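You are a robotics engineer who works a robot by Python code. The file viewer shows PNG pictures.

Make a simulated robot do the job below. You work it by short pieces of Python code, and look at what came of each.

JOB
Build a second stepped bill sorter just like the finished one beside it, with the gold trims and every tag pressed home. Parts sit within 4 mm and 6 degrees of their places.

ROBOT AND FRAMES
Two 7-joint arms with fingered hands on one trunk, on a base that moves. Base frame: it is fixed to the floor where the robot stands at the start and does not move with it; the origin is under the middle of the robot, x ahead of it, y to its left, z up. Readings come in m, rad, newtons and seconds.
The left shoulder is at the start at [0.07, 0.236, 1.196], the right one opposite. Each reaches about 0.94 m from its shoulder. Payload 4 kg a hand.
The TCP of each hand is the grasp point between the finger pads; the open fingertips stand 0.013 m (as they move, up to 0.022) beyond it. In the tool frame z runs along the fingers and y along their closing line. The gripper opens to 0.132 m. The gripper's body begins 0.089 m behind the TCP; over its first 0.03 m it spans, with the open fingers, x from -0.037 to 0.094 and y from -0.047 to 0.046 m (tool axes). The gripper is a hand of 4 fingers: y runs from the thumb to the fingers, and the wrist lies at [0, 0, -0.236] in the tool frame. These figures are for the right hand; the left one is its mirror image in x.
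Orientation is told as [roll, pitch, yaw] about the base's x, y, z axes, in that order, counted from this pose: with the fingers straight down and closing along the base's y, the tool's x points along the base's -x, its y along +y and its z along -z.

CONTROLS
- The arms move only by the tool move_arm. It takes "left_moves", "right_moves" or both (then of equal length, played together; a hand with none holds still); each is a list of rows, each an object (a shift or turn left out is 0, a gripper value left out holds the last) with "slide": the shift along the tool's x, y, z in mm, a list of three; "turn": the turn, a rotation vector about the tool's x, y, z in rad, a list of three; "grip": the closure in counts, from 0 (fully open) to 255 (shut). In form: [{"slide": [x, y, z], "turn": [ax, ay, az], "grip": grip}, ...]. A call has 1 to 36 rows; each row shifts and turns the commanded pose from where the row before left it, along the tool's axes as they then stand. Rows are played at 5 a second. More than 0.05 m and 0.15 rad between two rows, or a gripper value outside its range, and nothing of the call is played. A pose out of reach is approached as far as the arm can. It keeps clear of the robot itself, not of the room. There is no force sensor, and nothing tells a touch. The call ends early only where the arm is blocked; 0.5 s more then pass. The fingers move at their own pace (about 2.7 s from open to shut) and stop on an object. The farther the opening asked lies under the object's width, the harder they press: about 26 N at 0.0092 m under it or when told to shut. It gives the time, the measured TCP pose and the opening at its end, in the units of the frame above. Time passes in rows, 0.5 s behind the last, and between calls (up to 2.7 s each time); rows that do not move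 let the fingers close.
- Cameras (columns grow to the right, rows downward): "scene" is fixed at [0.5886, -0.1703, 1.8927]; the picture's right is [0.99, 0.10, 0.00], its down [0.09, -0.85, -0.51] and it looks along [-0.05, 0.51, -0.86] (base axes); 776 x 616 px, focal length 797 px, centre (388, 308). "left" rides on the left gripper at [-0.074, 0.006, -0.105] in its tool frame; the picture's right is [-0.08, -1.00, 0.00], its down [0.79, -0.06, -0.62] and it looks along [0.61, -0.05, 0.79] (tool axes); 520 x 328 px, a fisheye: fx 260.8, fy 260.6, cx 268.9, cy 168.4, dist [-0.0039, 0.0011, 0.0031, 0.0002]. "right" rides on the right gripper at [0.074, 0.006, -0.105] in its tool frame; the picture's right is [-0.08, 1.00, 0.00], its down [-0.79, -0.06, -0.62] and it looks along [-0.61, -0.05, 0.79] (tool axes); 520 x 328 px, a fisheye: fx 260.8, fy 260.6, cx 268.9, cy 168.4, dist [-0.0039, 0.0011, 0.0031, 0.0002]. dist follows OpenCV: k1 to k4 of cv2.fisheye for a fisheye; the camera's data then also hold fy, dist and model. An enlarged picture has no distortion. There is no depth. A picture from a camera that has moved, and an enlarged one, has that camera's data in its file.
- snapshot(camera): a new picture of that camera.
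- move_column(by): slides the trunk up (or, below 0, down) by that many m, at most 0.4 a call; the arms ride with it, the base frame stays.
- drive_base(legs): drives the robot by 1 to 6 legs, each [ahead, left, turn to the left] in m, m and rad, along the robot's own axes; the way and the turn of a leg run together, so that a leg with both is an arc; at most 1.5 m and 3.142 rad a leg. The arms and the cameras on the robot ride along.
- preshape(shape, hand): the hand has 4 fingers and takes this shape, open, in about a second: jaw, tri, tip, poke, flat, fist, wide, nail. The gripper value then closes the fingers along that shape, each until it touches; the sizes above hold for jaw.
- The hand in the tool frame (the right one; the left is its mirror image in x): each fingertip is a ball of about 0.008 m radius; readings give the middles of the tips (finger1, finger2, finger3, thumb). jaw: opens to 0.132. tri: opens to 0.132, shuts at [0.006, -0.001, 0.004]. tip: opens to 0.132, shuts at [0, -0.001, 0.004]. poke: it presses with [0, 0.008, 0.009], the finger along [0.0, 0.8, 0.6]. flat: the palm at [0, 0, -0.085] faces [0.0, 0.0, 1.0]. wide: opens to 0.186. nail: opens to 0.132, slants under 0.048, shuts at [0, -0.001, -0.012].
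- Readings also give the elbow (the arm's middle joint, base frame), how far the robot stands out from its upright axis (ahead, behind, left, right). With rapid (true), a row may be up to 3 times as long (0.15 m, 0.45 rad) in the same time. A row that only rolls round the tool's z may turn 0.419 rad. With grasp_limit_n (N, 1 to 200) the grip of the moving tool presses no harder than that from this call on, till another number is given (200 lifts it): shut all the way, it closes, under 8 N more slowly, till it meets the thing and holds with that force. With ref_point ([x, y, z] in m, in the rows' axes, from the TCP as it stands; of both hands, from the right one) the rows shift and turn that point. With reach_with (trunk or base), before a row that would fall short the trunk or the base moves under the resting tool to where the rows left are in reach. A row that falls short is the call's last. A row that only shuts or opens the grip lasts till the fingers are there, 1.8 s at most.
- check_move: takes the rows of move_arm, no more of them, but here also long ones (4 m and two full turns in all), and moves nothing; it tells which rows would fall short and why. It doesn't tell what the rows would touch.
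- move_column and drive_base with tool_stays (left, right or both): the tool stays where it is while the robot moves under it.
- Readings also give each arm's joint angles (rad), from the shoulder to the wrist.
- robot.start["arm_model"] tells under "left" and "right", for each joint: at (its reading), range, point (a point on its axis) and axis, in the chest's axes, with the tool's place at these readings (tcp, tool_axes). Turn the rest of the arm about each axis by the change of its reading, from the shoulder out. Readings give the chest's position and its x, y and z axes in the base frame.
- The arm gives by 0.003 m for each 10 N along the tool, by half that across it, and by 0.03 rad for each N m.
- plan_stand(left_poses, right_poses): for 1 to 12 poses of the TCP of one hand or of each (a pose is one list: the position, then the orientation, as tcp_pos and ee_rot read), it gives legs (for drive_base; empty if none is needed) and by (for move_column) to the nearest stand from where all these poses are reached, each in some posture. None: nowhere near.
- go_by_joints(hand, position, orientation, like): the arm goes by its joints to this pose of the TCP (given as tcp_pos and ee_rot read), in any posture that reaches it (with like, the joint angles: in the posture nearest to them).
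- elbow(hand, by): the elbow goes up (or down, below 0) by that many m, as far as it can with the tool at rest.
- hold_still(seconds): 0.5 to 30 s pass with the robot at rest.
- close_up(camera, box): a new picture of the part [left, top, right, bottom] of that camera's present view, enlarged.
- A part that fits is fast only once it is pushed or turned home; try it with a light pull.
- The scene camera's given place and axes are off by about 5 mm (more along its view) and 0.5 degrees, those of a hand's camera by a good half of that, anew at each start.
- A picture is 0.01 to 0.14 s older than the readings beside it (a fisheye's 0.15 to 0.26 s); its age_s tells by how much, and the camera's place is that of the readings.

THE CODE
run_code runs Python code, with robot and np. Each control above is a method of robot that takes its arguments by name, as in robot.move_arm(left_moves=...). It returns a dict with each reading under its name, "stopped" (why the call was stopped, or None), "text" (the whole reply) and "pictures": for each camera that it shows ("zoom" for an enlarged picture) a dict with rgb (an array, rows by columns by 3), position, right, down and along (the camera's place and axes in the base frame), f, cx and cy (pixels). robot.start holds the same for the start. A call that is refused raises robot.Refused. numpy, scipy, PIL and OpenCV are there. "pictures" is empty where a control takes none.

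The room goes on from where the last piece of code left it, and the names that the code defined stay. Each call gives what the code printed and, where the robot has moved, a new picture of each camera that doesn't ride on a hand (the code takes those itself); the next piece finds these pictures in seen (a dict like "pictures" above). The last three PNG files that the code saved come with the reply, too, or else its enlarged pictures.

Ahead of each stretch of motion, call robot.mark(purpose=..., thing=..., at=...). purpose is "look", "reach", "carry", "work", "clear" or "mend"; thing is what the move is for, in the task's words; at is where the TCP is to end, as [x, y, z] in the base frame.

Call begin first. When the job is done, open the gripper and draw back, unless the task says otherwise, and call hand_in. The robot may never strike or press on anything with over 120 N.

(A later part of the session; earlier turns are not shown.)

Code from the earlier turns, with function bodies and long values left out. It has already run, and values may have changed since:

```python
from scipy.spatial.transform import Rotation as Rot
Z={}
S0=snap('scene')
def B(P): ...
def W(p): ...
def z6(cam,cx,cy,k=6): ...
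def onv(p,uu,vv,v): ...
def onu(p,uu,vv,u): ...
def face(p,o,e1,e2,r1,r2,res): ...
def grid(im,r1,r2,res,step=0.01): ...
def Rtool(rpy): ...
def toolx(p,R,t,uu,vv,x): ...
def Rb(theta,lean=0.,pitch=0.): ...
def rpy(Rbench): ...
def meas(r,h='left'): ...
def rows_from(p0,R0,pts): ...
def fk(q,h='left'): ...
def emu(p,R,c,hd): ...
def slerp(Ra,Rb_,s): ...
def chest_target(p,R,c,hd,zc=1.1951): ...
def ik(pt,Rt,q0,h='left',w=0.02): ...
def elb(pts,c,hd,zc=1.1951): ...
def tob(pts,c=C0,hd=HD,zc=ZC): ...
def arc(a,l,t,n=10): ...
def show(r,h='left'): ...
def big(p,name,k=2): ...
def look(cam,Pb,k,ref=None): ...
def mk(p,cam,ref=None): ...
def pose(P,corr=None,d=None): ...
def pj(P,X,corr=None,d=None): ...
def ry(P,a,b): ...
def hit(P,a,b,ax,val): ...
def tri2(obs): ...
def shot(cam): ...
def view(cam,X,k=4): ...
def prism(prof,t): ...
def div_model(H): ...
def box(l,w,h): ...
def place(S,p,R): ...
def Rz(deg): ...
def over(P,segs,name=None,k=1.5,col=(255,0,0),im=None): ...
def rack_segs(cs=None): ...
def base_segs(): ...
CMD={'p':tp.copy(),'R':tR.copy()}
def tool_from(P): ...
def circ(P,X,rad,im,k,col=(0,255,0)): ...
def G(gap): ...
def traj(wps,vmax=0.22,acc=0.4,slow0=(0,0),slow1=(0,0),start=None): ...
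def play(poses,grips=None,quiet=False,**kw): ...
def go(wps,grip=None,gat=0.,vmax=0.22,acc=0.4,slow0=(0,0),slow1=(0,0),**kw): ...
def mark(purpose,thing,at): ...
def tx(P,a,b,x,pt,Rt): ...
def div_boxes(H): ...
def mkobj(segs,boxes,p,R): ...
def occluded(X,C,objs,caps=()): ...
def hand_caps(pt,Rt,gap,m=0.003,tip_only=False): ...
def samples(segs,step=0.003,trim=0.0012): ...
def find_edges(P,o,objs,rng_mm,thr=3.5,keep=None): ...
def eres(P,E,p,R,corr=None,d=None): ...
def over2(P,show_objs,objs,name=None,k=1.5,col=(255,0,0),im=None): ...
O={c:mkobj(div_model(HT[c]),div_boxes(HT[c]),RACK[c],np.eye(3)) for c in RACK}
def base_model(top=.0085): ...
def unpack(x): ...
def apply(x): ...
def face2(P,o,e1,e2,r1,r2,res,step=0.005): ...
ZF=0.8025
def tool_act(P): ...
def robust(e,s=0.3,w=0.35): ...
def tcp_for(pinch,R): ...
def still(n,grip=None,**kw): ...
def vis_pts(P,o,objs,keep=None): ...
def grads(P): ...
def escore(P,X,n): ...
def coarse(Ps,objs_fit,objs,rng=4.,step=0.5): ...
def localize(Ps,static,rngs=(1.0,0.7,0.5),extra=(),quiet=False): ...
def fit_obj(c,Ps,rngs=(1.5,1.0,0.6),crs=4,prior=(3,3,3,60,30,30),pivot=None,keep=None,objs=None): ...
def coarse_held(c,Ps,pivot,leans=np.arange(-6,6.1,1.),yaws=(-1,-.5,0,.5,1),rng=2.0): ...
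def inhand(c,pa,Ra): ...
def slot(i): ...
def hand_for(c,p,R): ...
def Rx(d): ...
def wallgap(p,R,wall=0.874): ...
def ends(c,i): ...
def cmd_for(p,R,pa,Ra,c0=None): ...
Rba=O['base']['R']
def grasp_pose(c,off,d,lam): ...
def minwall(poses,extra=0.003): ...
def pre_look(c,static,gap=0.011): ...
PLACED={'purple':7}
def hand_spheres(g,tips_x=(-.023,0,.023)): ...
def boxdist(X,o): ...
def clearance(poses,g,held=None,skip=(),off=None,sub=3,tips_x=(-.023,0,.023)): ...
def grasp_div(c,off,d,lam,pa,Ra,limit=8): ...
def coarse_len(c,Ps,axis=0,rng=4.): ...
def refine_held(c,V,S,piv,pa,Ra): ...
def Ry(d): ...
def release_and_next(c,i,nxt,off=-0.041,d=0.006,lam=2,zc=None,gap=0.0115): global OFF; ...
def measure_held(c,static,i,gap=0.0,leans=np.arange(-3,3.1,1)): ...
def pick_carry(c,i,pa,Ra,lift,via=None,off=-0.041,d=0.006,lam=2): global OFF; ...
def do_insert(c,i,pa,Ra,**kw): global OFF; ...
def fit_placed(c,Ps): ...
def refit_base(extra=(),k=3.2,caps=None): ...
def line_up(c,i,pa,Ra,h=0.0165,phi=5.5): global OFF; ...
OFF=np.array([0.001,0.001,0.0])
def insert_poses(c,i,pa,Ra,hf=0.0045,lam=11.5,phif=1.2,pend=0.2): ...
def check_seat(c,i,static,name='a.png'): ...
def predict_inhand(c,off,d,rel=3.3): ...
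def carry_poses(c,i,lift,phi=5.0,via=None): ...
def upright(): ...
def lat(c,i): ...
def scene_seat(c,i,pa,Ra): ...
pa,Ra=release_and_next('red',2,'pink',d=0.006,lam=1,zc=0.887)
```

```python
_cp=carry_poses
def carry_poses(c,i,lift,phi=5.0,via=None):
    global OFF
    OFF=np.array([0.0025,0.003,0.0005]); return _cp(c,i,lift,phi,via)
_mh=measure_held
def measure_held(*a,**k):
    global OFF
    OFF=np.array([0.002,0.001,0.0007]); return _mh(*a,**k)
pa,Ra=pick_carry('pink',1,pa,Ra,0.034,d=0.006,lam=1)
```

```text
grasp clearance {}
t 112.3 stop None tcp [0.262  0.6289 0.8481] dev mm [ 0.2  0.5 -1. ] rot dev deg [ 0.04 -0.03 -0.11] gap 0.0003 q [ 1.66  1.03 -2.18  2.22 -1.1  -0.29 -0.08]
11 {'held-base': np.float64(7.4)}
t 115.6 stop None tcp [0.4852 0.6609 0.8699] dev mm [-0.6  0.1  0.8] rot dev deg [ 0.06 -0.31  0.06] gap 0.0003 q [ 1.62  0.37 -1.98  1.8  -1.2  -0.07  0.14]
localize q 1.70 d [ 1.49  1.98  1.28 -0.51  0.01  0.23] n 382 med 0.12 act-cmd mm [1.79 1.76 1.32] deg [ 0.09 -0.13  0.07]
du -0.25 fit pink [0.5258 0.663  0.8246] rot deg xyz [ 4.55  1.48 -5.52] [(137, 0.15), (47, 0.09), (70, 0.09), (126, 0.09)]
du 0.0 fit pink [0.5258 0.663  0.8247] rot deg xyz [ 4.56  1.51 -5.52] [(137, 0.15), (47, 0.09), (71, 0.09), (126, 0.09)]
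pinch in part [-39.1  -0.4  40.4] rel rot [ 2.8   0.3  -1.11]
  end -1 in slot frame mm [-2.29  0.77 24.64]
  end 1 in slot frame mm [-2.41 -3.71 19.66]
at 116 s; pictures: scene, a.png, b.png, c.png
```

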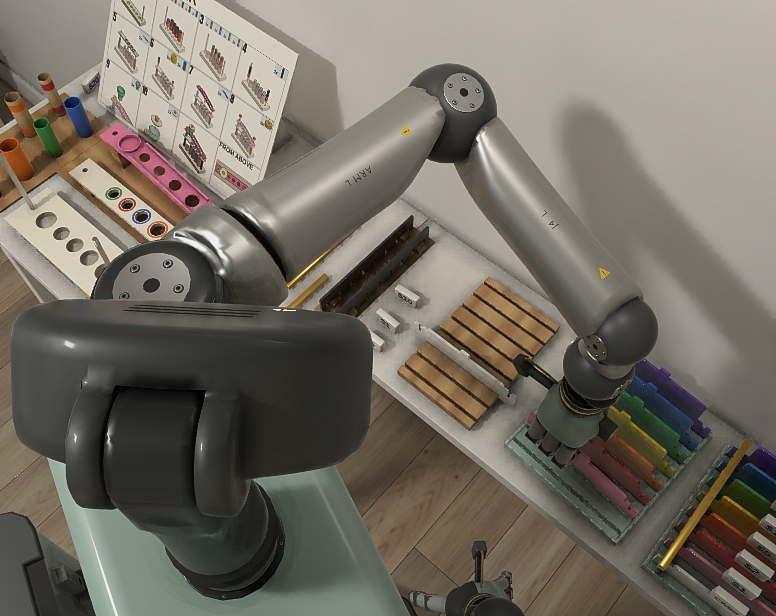

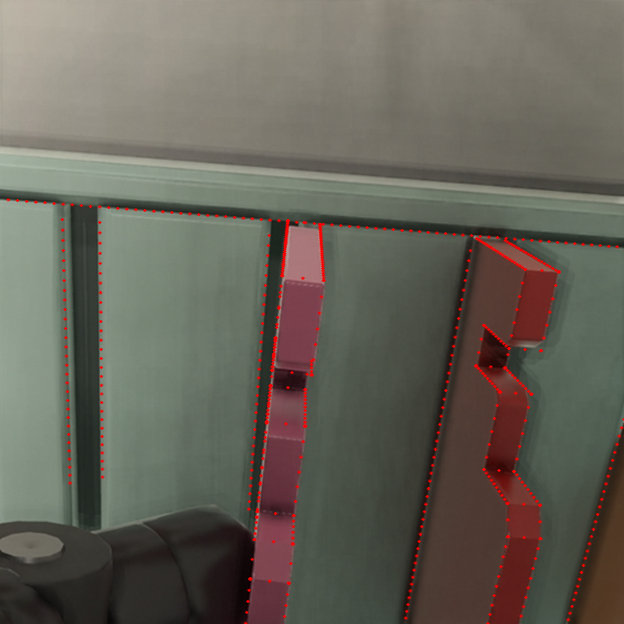

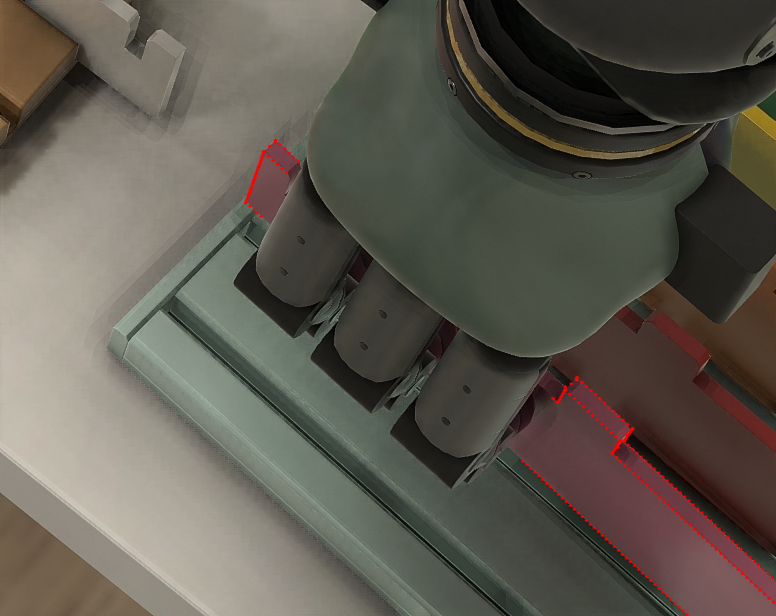

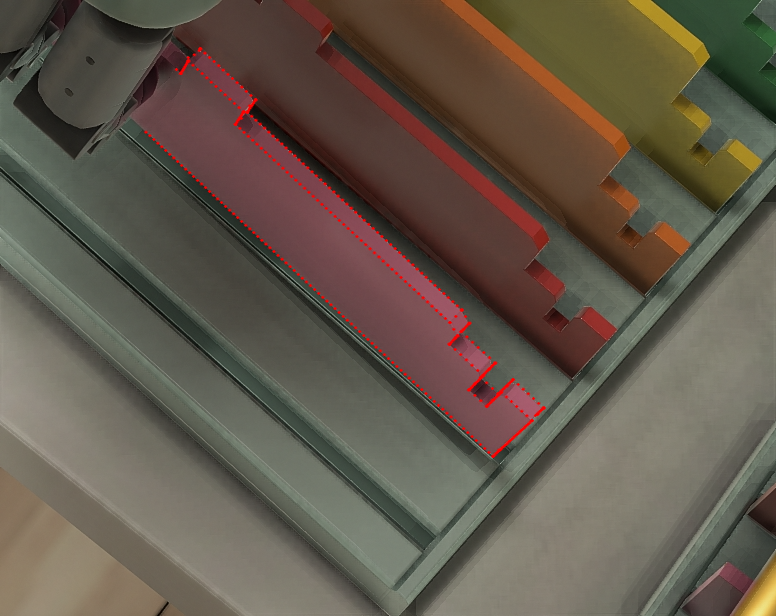

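```python
def do_insert(c,i,pa,Ra,**kw):
    global OFF
    poses=insert_poses(c,i,pa,Ra,**kw); OFF=pa-CMD['p']
    mark('carry',c+' divider',poses[-1][0]+OFF)
    play(poses+[poses[-1]])
    Vn=view('left',slot(i)+O['base']['R']@[-0.085,0,0.025],4)
    scene_seat(c,i,CMD['p']+OFF,CMD['R']); over2(Vn,[],[],'a.png',k=1.2)
pa,Ra=line_up('pink',1,pa,Ra,h=0.0165,phi=4.6)
if max(np.abs(lat('pink',1)))<1.7: do_insert('pink',1,pa,Ra,hf=0.0045,lam=11.5)
```

```text
t 116.6 stop None tcp [0.4873 0.6621 0.8636] dev mm [-0.1  0.8 -0. ] rot dev deg [-0.14 -0.08  0.15] gap 0.0003 q [ 1.61  0.35 -1.99  1.78 -1.2  -0.07  0.15]
localize q 1.72 d [ 1.85  1.91  0.49  0.12 -0.88  1.09] n 382 med 0.12 act-cmd mm [1.23 1.97 0.81] deg [-0.01  0.11  0.04]
du -0.5 fit pink [0.5265 0.6646 0.8182] rot deg xyz [ 4.53  2.02 -4.18] [(150, 0.13), (47, 0.12), (75, 0.13), (116, 0.12)]
du 0.0 fit pink [0.5265 0.6646 0.8182] rot deg xyz [ 4.53  2.02 -4.18] [(150, 0.13), (47, 0.12), (75, 0.13), (115, 0.13)]
pinch in part [-39.2  -0.5  40.5] rel rot [ 2.82  0.35 -1.12]
  end -1 in slot frame mm [-1.69  0.17 19.06]
  end 1 in slot frame mm [-1.83  0.16 12.38]
insert clearance {'red': np.float64(0.8)} open {'red': np.float64(-0.3)}
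t 119.3 stop None tcp [0.4864 0.6634 0.8511] dev mm [-2.4  0.3 -0.2] rot dev deg [-0.01 -0.16  0.09] gap 0.0003 q [ 1.59  0.34 -2.02  1.88 -1.18 -0.32  0.27]
[(497, 3, 6, 2.5), (495, 2, 5, 2.0), (494, 4, 6, 2.75), (494, 5, 7, 3.0), (493, 4, 6, 2.5), (493, 5, 7, 3.25)]
  end -1 in slot frame mm [0.01 0.41 3.  ]
  end 1 in slot frame mm [-0.01  0.41  6.  ]
at 119 s; pictures: scene, c.png, b.png, a.png
```

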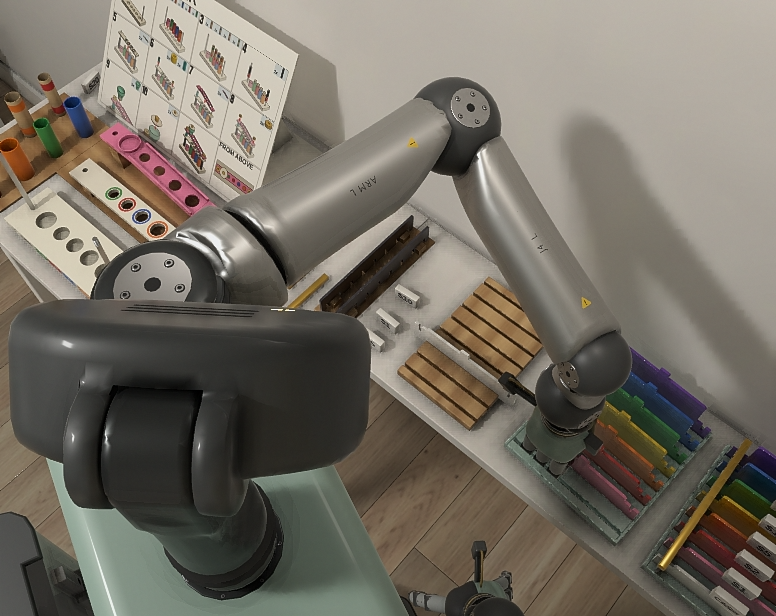

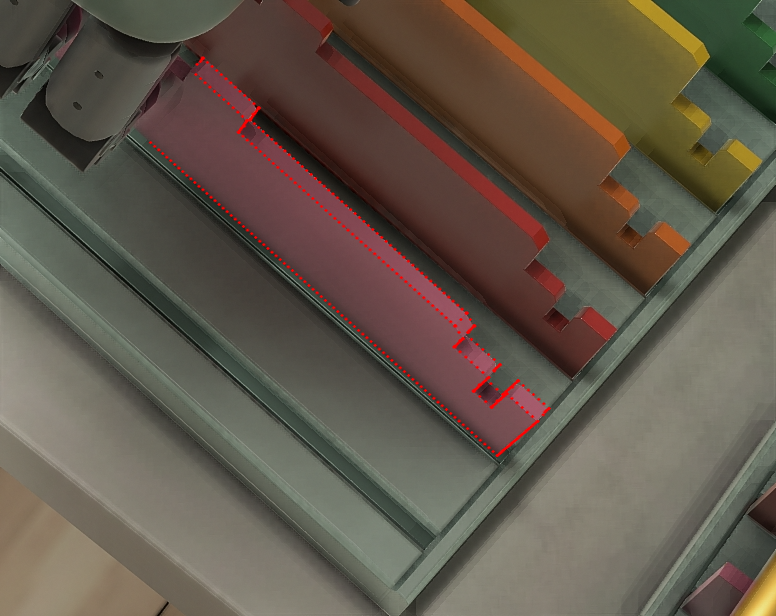

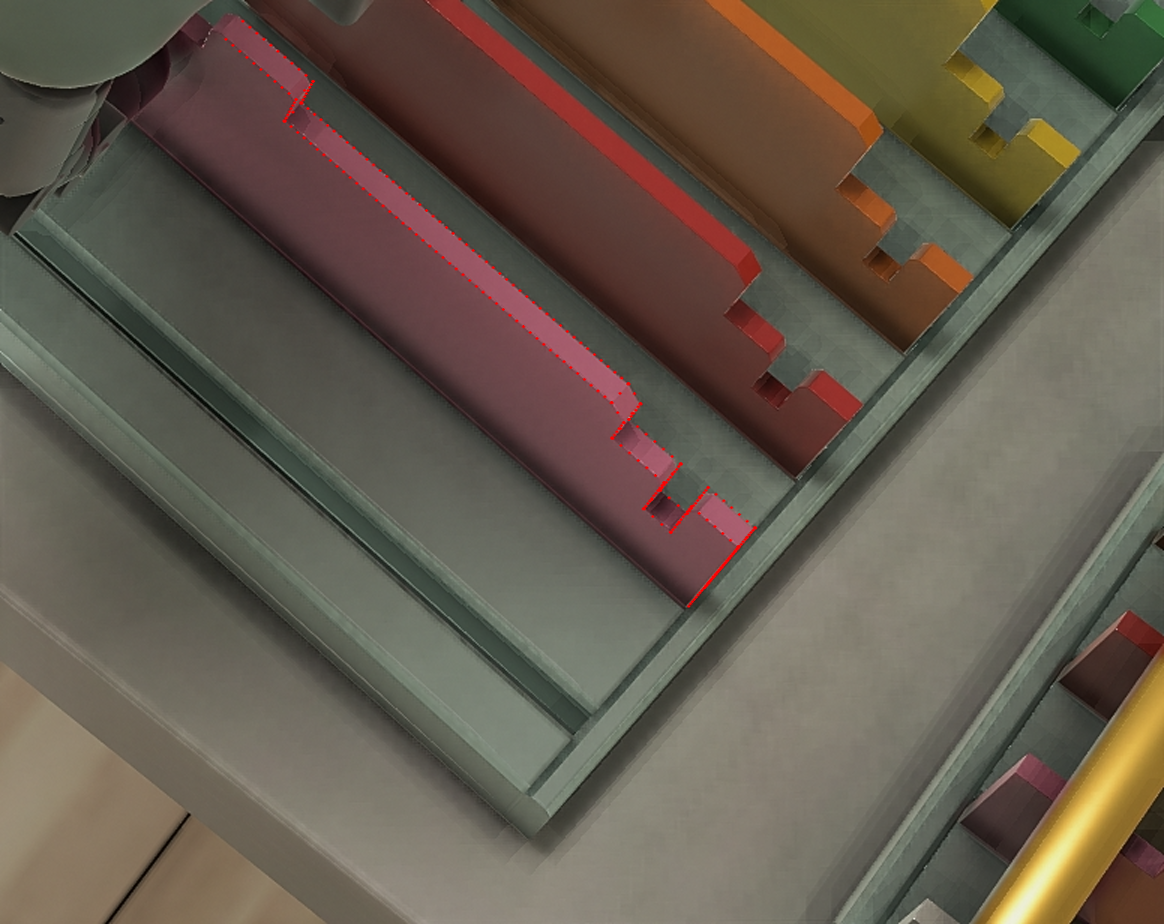

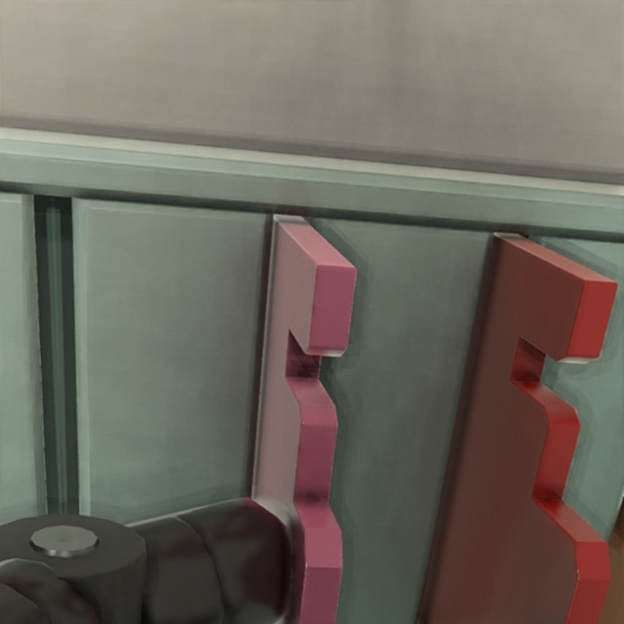

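```python
pa,Ra=release_and_next('pink',1,'white',d=0.006,lam=1,zc=0.88); upright()
```

```text
10 clear {'white': np.float64(7.1)}
t 124.1 stop None tcp [0.2618 0.6842 0.8594] dev mm [-0.2  0.5 -0.6] rot dev deg [-0.03  0.06  0.05] gap 0.0111 q [ 1.7   1.02 -2.14  2.08 -1.12 -0.18 -0.19]
localize q 1.89 d [ 2.47  0.15 -0.2   0.1  -0.38  0.61] n 169 med 0.07 act-cmd mm [0.25 1.15 1.13] deg [0.15 0.12 0.02]
fit orange [0.5317 0.7202 0.8026] rot deg xyz [-0.52 -0.04 -4.14] [(212, 0.08)]
    orange in slot [-0.6  -0.03  0.07] [-0.52 -0.04  0.03]
fit red [0.5298 0.6922 0.8025] rot deg xyz [-0.42 -0.04 -4.16] [(212, 0.09)]
    red in slot [-0.54 -0.03  0.04] [-0.42 -0.04  0.02]
fit pink [0.5279 0.6643 0.8025] rot deg xyz [-0.27  0.03 -4.21] [(206, 0.08)]
    pink in slot [-0.35 -0.01  0.04] [-0.27  0.03 -0.03]
at 124 s; pictures: scene, a.png, b.png
```

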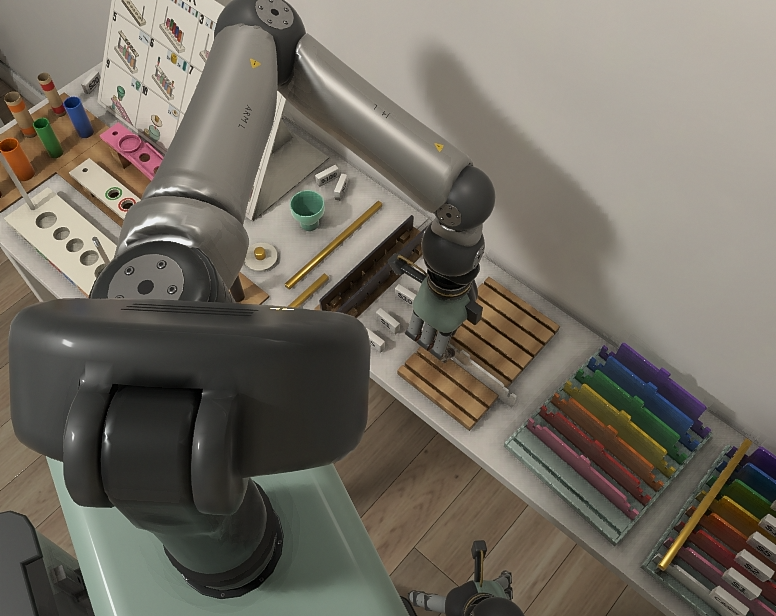

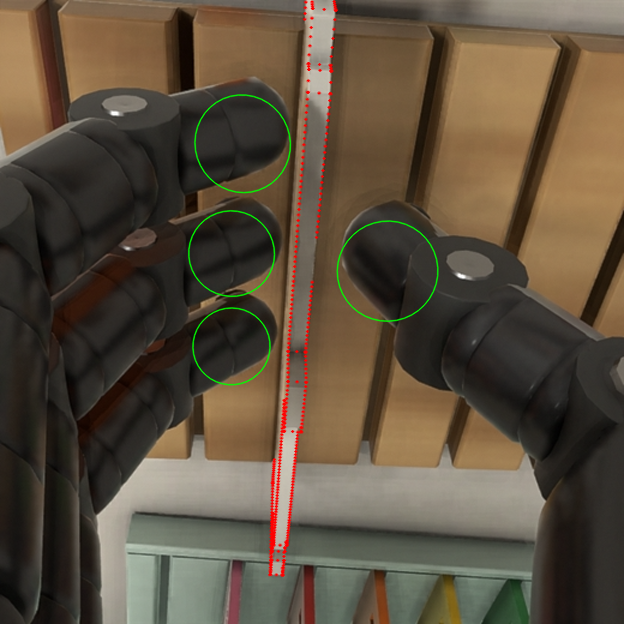

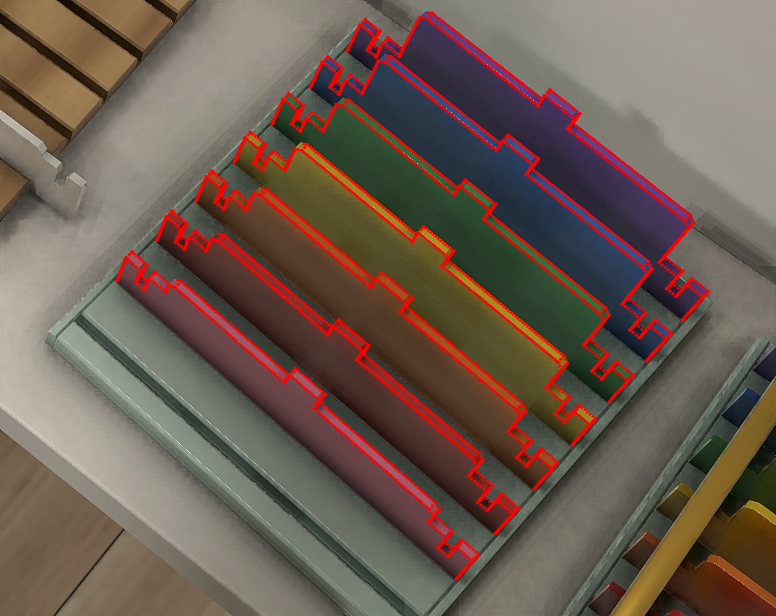

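```python
pa,Ra=pick_carry('white',0,pa,Ra,0.036,via=[(0.30,0.642,0.002,0.4,0.03)],d=0.0055,lam=1)
```

```text
grasp clearance {}
t 126.2 stop None tcp [0.2628 0.6829 0.8413] dev mm [ 1.  -0.7 -2. ] rot dev deg [ 0.13  0.18 -0.04] gap 0.0 q [ 1.66  1.01 -2.15  2.05 -1.09 -0.21 -0.21]
11 {'held-base': np.float64(7.4)}
t 129.6 stop None tcp [0.4848 0.6335 0.8646] dev mm [ 1.2  0.2 -0. ] rot dev deg [-0.11 -0.3   0.12] gap 0.0 q [ 1.62  0.35 -2.    1.88 -1.19 -0.1   0.22]
localize q 1.68 d [ 2.13  1.89  1.13 -0.36  0.64 -0.56] n 335 med 0.10 act-cmd mm [3.17 2.01 1.22] deg [ 0.04 -0.32  0.16]
du -0.5 fit white [0.526  0.6386 0.8242] rot deg xyz [ 5.79  1.63 -2.53] [(158, 0.13), (50, 0.05), (52, 0.05), (137, 0.06)]
du 0.0 fit white [0.526  0.6387 0.8242] rot deg xyz [ 5.79  1.64 -2.53] [(160, 0.14), (50, 0.05), (52, 0.05), (137, 0.06)]
pinch in part [-40.   -0.9  36.3] rel rot [4.08 0.53 1.78]
  end -1 in slot frame mm [-0.33 -0.48 24.42]
  end 1 in slot frame mm [-0.49  4.98 19.01]
at 130 s; pictures: scene, a.png, b.png, c.png
```

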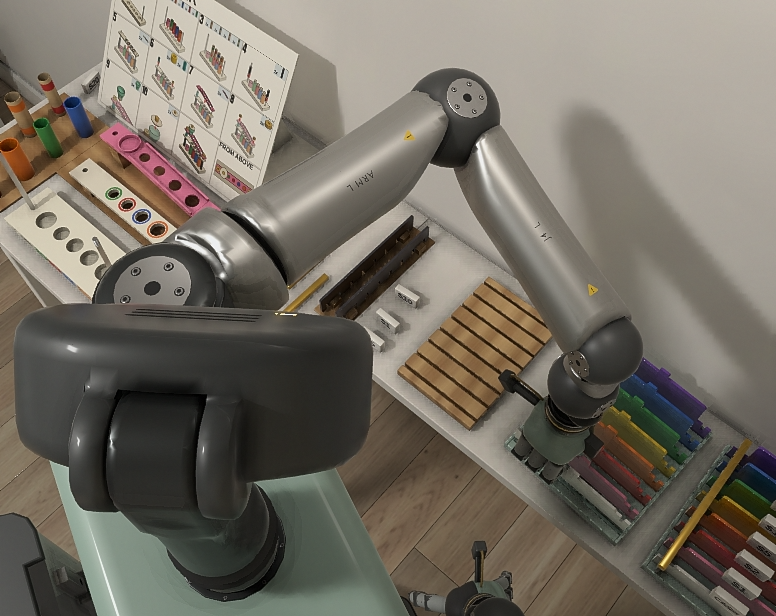

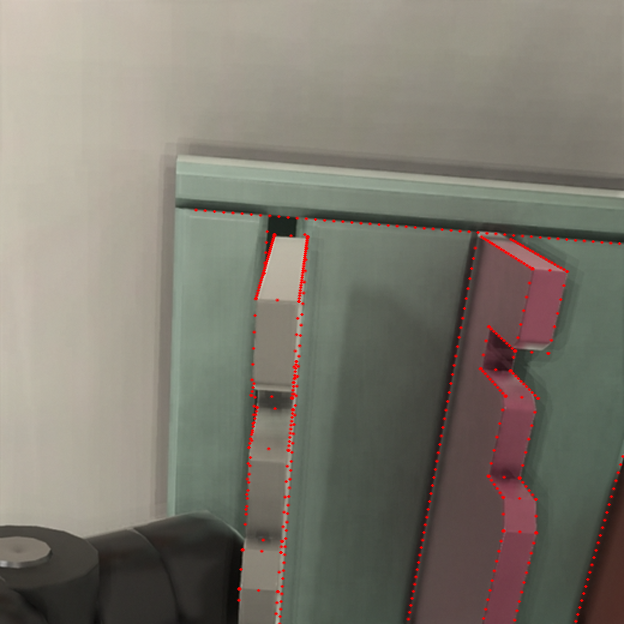

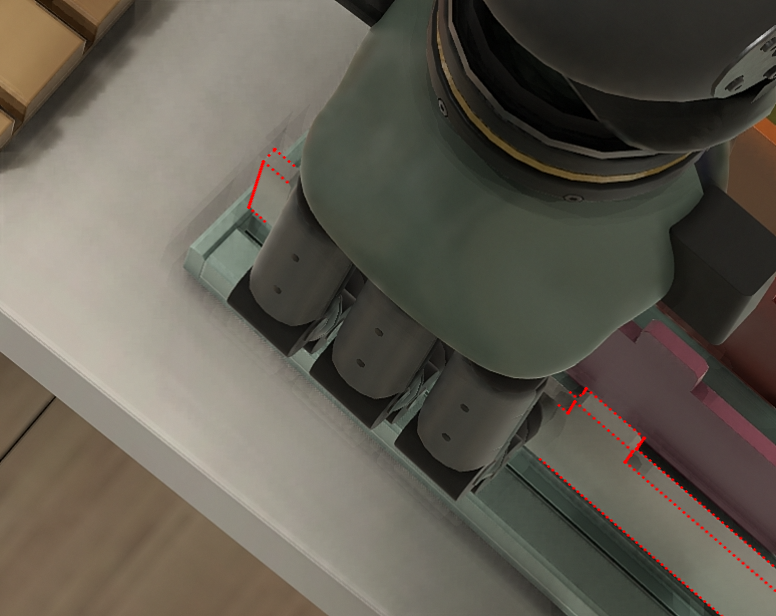

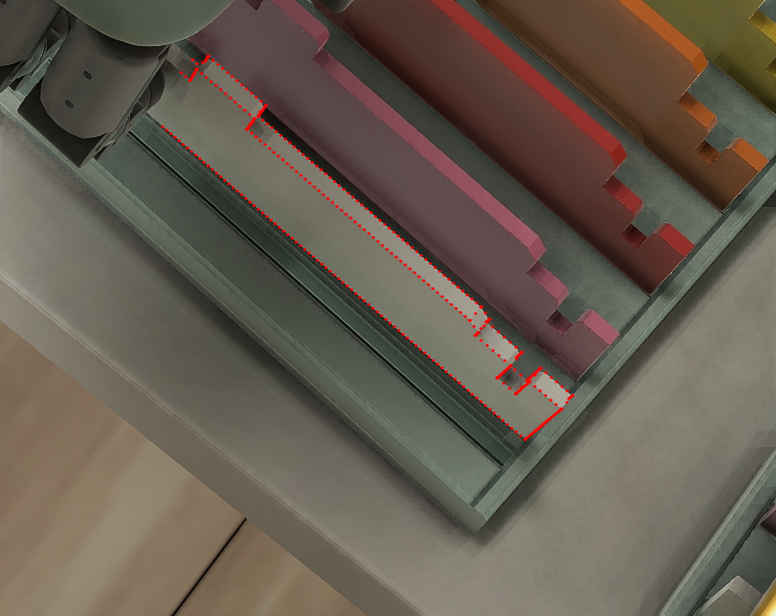

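```python
pa,Ra=line_up('white',0,pa,Ra,h=0.0168,phi=5.5)
if max(np.abs(lat('white',0)))<1.7: do_insert('white',0,pa,Ra,hf=0.0045,lam=11.5)
```

```text
t 130.5 stop None tcp [0.4824 0.6319 0.859 ] dev mm [-0.5 -0.5 -0.8] rot dev deg [-0.08 -0.05  0.05] gap 0.0 q [ 1.62  0.35 -2.    1.87 -1.18 -0.1   0.19]
localize q 1.75 d [ 1.3   1.59  0.37 -0.69  1.58 -1.86] n 310 med 0.15 act-cmd mm [ 2.22  1.64 -0.15] deg [-0.05 -0.01  0.16]
du -0.25 fit white [0.5243 0.6355 0.8169] rot deg xyz [ 4.57  1.97 -4.26] [(150, 0.13), (43, 0.14), (63, 0.05), (128, 0.08)]
du 0.0 fit white [0.5243 0.6355 0.8169] rot deg xyz [ 4.6   1.95 -4.26] [(150, 0.13), (44, 0.13), (63, 0.05), (127, 0.08)]
pinch in part [-40.4  -0.9  37.1] rel rot [3.3  0.36 1.68]
  end -1 in slot frame mm [-1.75 -0.9  17.65]
  end 1 in slot frame mm [-1.89 -1.2  11.2 ]
insert clearance {'pink': np.float64(1.9)} open {'pink': np.float64(0.7)}
t 133.5 stop None tcp [0.4848 0.6362 0.8486] dev mm [ 0.2  0.5 -0.2] rot dev deg [ 0.2  -0.04  0.11] gap 0.0 q [ 1.6   0.31 -2.05  1.96 -1.19 -0.34  0.32]
[(628, 9, 2, -0.5), (620, 8, 1, -1.0), (618, 11, 2, 0.0), (618, 10, 3, 0.0), (615, 10, 3, 0.25), (614, 12, 3, 0.5)]
  end -1 in slot frame mm [-0.74  0.28  9.  ]
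  end 1 in slot frame mm [-0.86  0.28  2.  ]
at 133 s; pictures: scene, c.png, b.png, a.png
```

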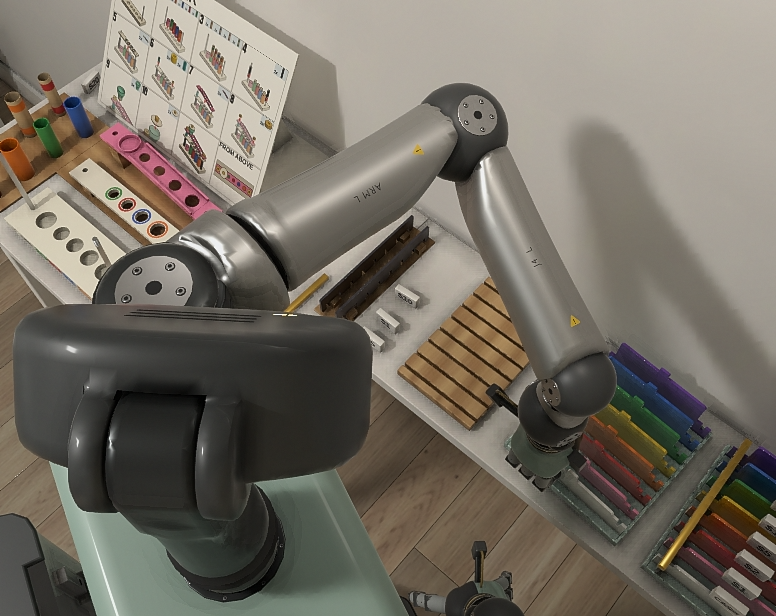

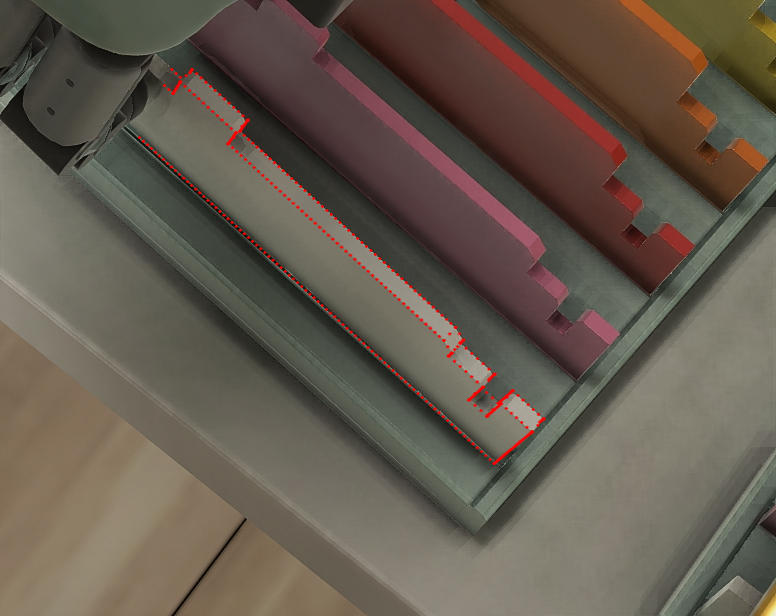

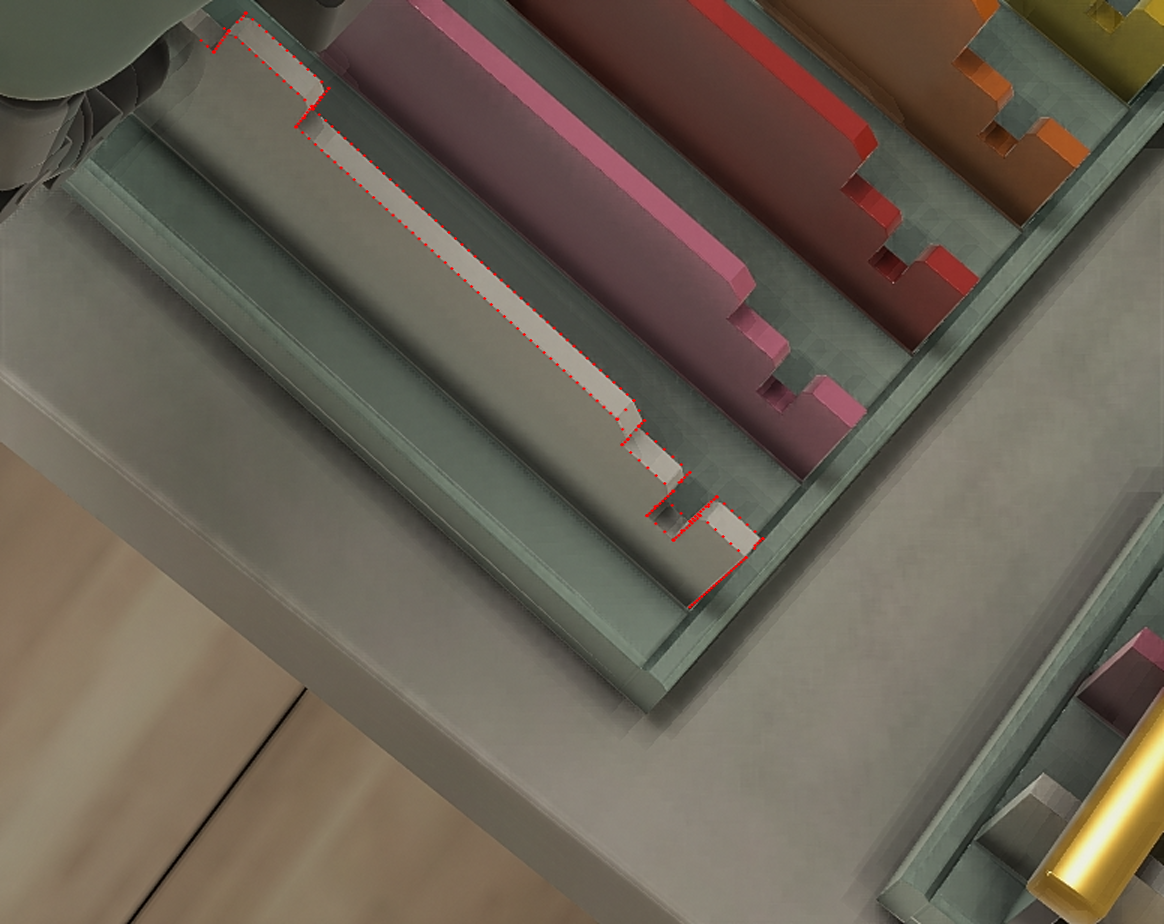

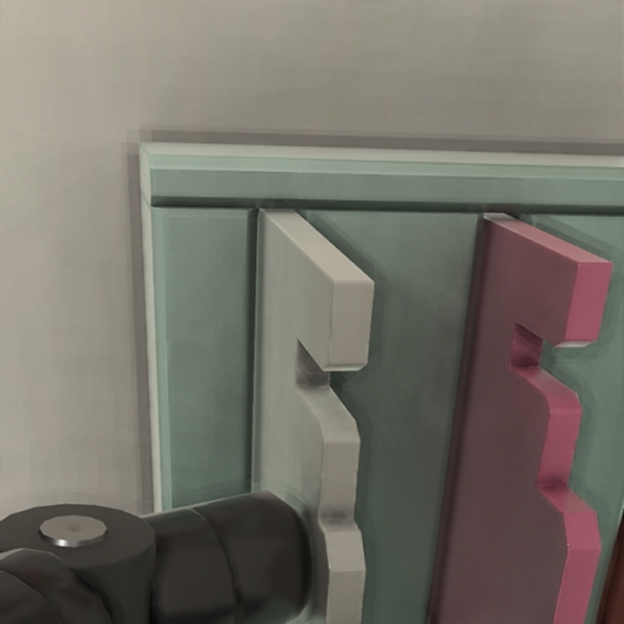

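```python
OFF=np.array([0.001,0.0,0.001]); O['white']['p']=slot(0)+[0,0,0.0055]; O['white']['R']=Rba@Ry(2)
Vn=view('left',slot(0)+Rba@[-0.085,0,0.025],5); Vw=view('left',slot(0)+Rba@[-0.085,0,0.025],1.8)
for P in (Vn,Vw): P['caps']=hand_caps(*tool_from(P),0,0.002)
pa,Ra=localize([Vn,Vw],['base','red','orange'])
fit_obj('white',[Vn],rngs=(1.0,0.7,0.5),crs=0,keep=lambda X:X[:,2]>0.002,prior=(2,1,4,40,10,3)); ends('white',0)
over2(Vn,[O['white'],O['base']],O.values(),'a.png',k=1.5)
face2(Vn,slot(0)+[0,0,0.010],Rba[:,0],Rba[:,1],(-.105,-.08),(-.012,.035),0.00006).save('b.png')
```

```text
localize q 1.74 d [ 1.43  0.7   0.61  0.22 -0.36  0.23] n 231 med 0.11 act-cmd mm [ 1.54  0.96 -0.29] deg [ 0.2  -0.02  0.19]
fit white [0.526  0.6366 0.8077] rot deg xyz [-0.8   1.94 -4.22] [(17, 0.11)]
  end -1 in slot frame mm [-0.14  0.23  8.39]
  end 1 in slot frame mm [-0.25  0.09  1.94]
at 133 s; pictures: a.png, b.png
```

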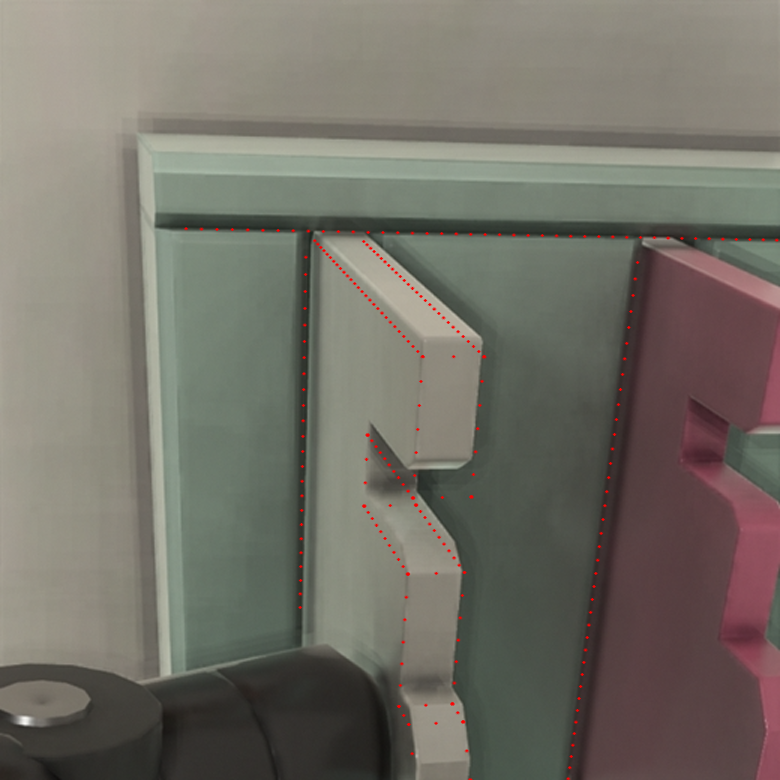

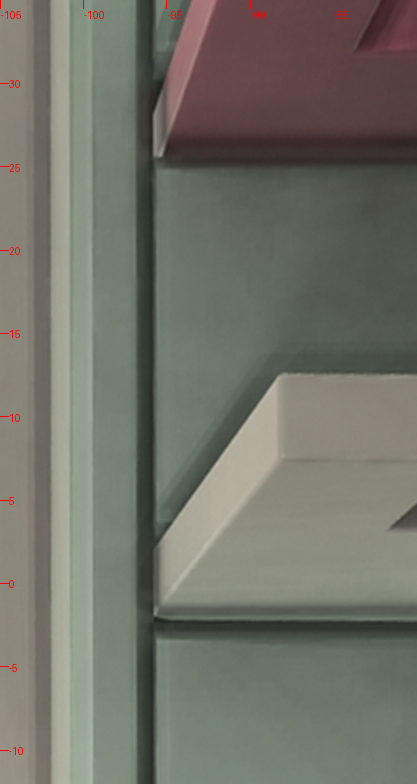

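```python
p0_,R0c=CMD['p'].copy(),CMD['R'].copy(); eu=Rba[:,0]
mark('carry','white divider',p0_-[0,0,0.002])
seq=[(0.0008,0.0015,0),(0.0025,0.002,0),(0.0028,0.0005,-.3),(0.002,-0.0015,-.8),(0.001,-0.0025,-1),(0.001,-0.0025,-1)]
r=play([(p0_+eu*a+[0,0,b],Rba@Ry(p_)@Rba.T@R0c) for a,b,p_ in seq])
Vn=view('left',slot(0)+Rba@[-0.085,0,0.025],5); scene_seat('white',0,CMD['p']+OFF,CMD['R']); over2(Vn,[],[],'a.png',k=1.2);
```

```text
t 134.8 stop None tcp [0.4839 0.6352 0.8467] dev mm [-1.7 -0.4  0.4] rot dev deg [0.02 0.29 0.05] gap 0.0 q [ 1.59  0.32 -2.05  1.95 -1.17 -0.35  0.3 ]
[(640, 3, 3, -1.0), (639, 4, 4, -0.25), (638, 6, 4, 0.0), (638, 5, 5, 0.25), (637, 4, 4, -0.5), (633, 7, 5, 0.5)]
  end -1 in slot frame mm [0.   0.24 3.  ]
  end 1 in slot frame mm [0.   0.24 3.  ]
at 135 s; pictures: scene, b.png, a.png
```

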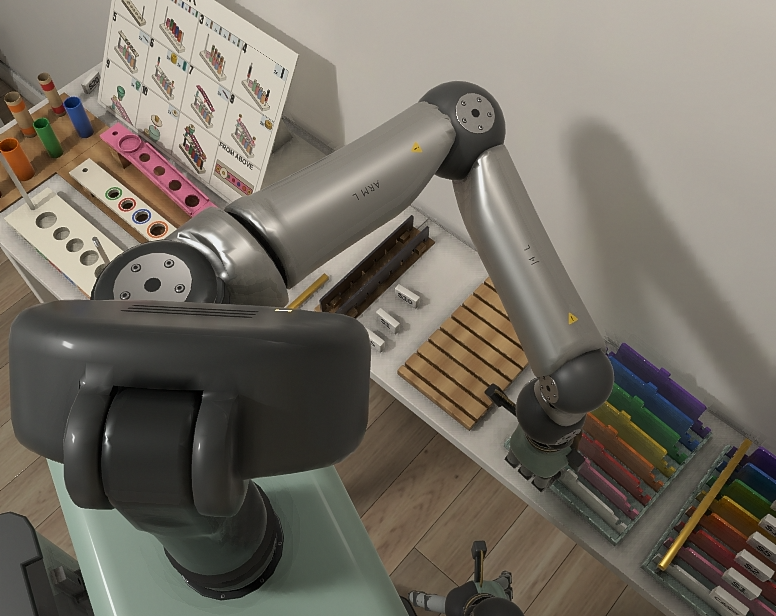

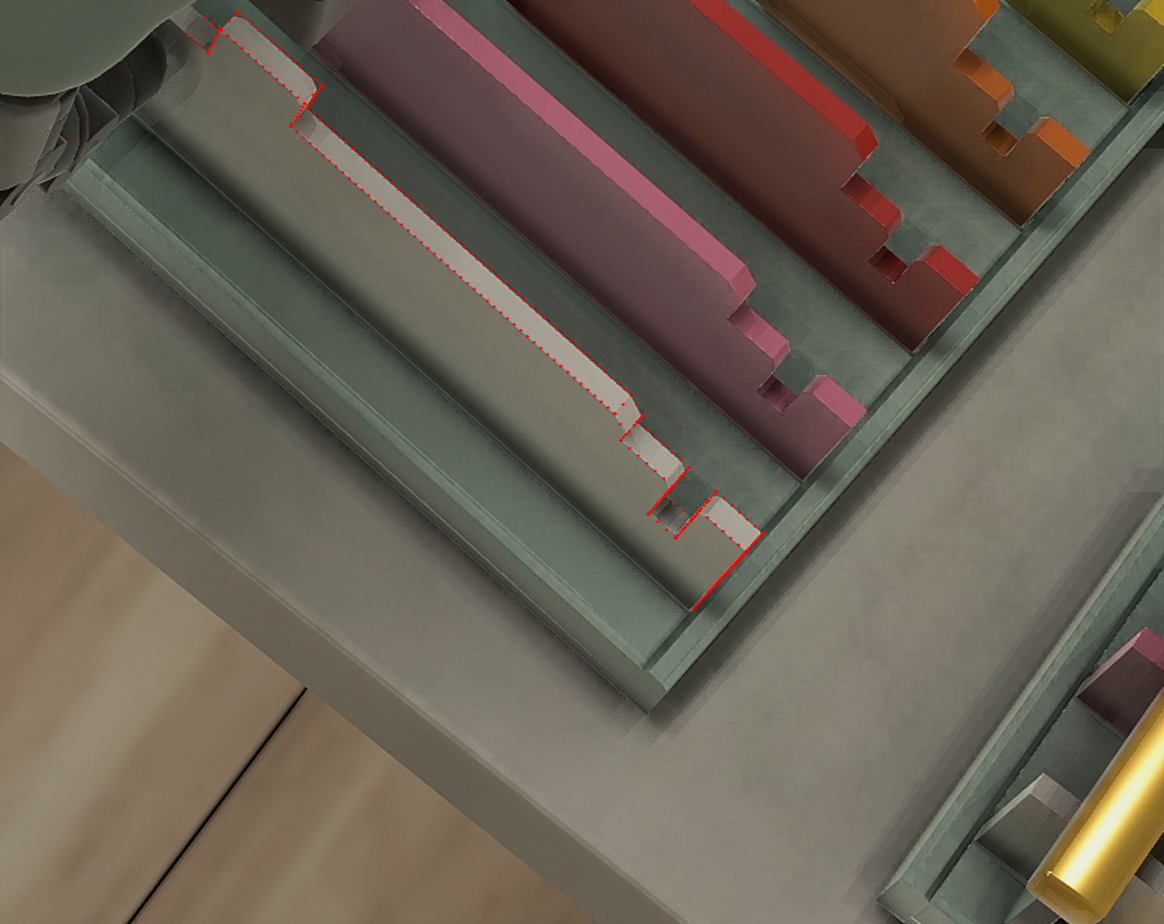

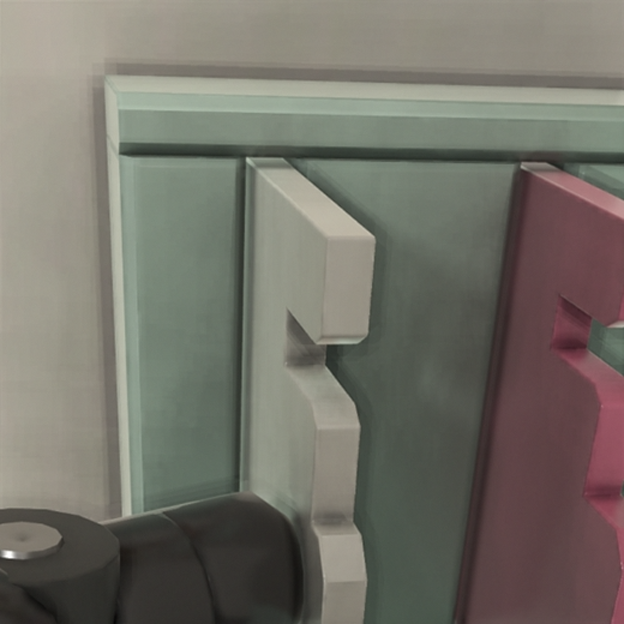

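```python
def rail_model(H=.035,L=.222):
    pr=[(-L/2,H),(-L/2,.001)]
    for i in range(8):
        y=(i-3.5)*.028; pr+=[(y-.0037,0),(y-.0025,.0015),(y-.0025,.0133),(y+.0025,.0133),(y+.0025,.0015),(y+.0037,0)]
    pr+=[(L/2,.001),(L/2,H)]
    return prism(pr,.004)
def rail_boxes(H=.035,L=.222):
    b=[((-L/2,-.002,.0133),(L/2,.002,H))]; e=[-L/2]+[(i-3.5)*.028+s*.0025 for i in range(8) for s in (-1,1)]+[L/2]
    return b+[((e[2*k],-.002,0),(e[2*k+1],.002,.0133)) for k in range(9)]
def boxobj(l,w,h,p,R):
    o=mkobj(box(l,w,h),[((-l/2,-w/2,0),(l/2,w/2,h))],p,R); o['smp']=samples(o['segs'],0.002); return o
for n_,u_ in (('railL',0.0723),('railR',0.1063)):
    O[n_]=mkobj(rail_model(),rail_boxes(),(u_,0.728,ZF),Rz(90)); O[n_]['smp']=samples(O[n_]['segs'],0.003)
SR=[mk(Z[k],'scene',S0) for k in ['ra1','ra2','tr1']]
for n_ in ('railL','railR'): fit_obj(n_,SR,crs=0,rngs=(2,1.2,0.8,0.5),prior=(3,3,0.01,0.1,0.1,20),keep=lambda X:X[:,2]>0.012)
ZTB=0.7995
O['trimA']=boxobj(.227,.0095,.0105,(-0.001,0.7265,ZTB),Rz(90)); O['trimB']=boxobj(.227,.0095,.0105,(0.033,0.556,ZTB),Rz(90))
fit_obj('trimA',SR,crs=0,rngs=(2,1.2,0.8,0.5),prior=(3,3,0.01,0.1,0.1,20))
so=[O[k] for k in ('railL','railR','trimA','trimB')]
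over2(SR[0],so,O.values(),'a.png'); over2(SR[1],so,O.values(),'b.png'); over2(SR[2],so,O.values(),'c.png');
```

```text
fit railL [0.0718 0.7263 0.8025] rot deg xyz [-0.    0.   90.16] [(74, 0.08), (76, 0.09), (61, 0.08)]
fit railR [0.1059 0.7263 0.8025] rot deg xyz [-0.   -0.   90.14] [(66, 0.08), (55, 0.07), (38, 0.08)]
fit trimA [-0.0022  0.7253  0.7995] rot deg xyz [ 0.    0.   89.86] [(39, 0.18), (23, 0.24), (60, 0.23)]
at 135 s; pictures: a.png, b.png, c.png
```

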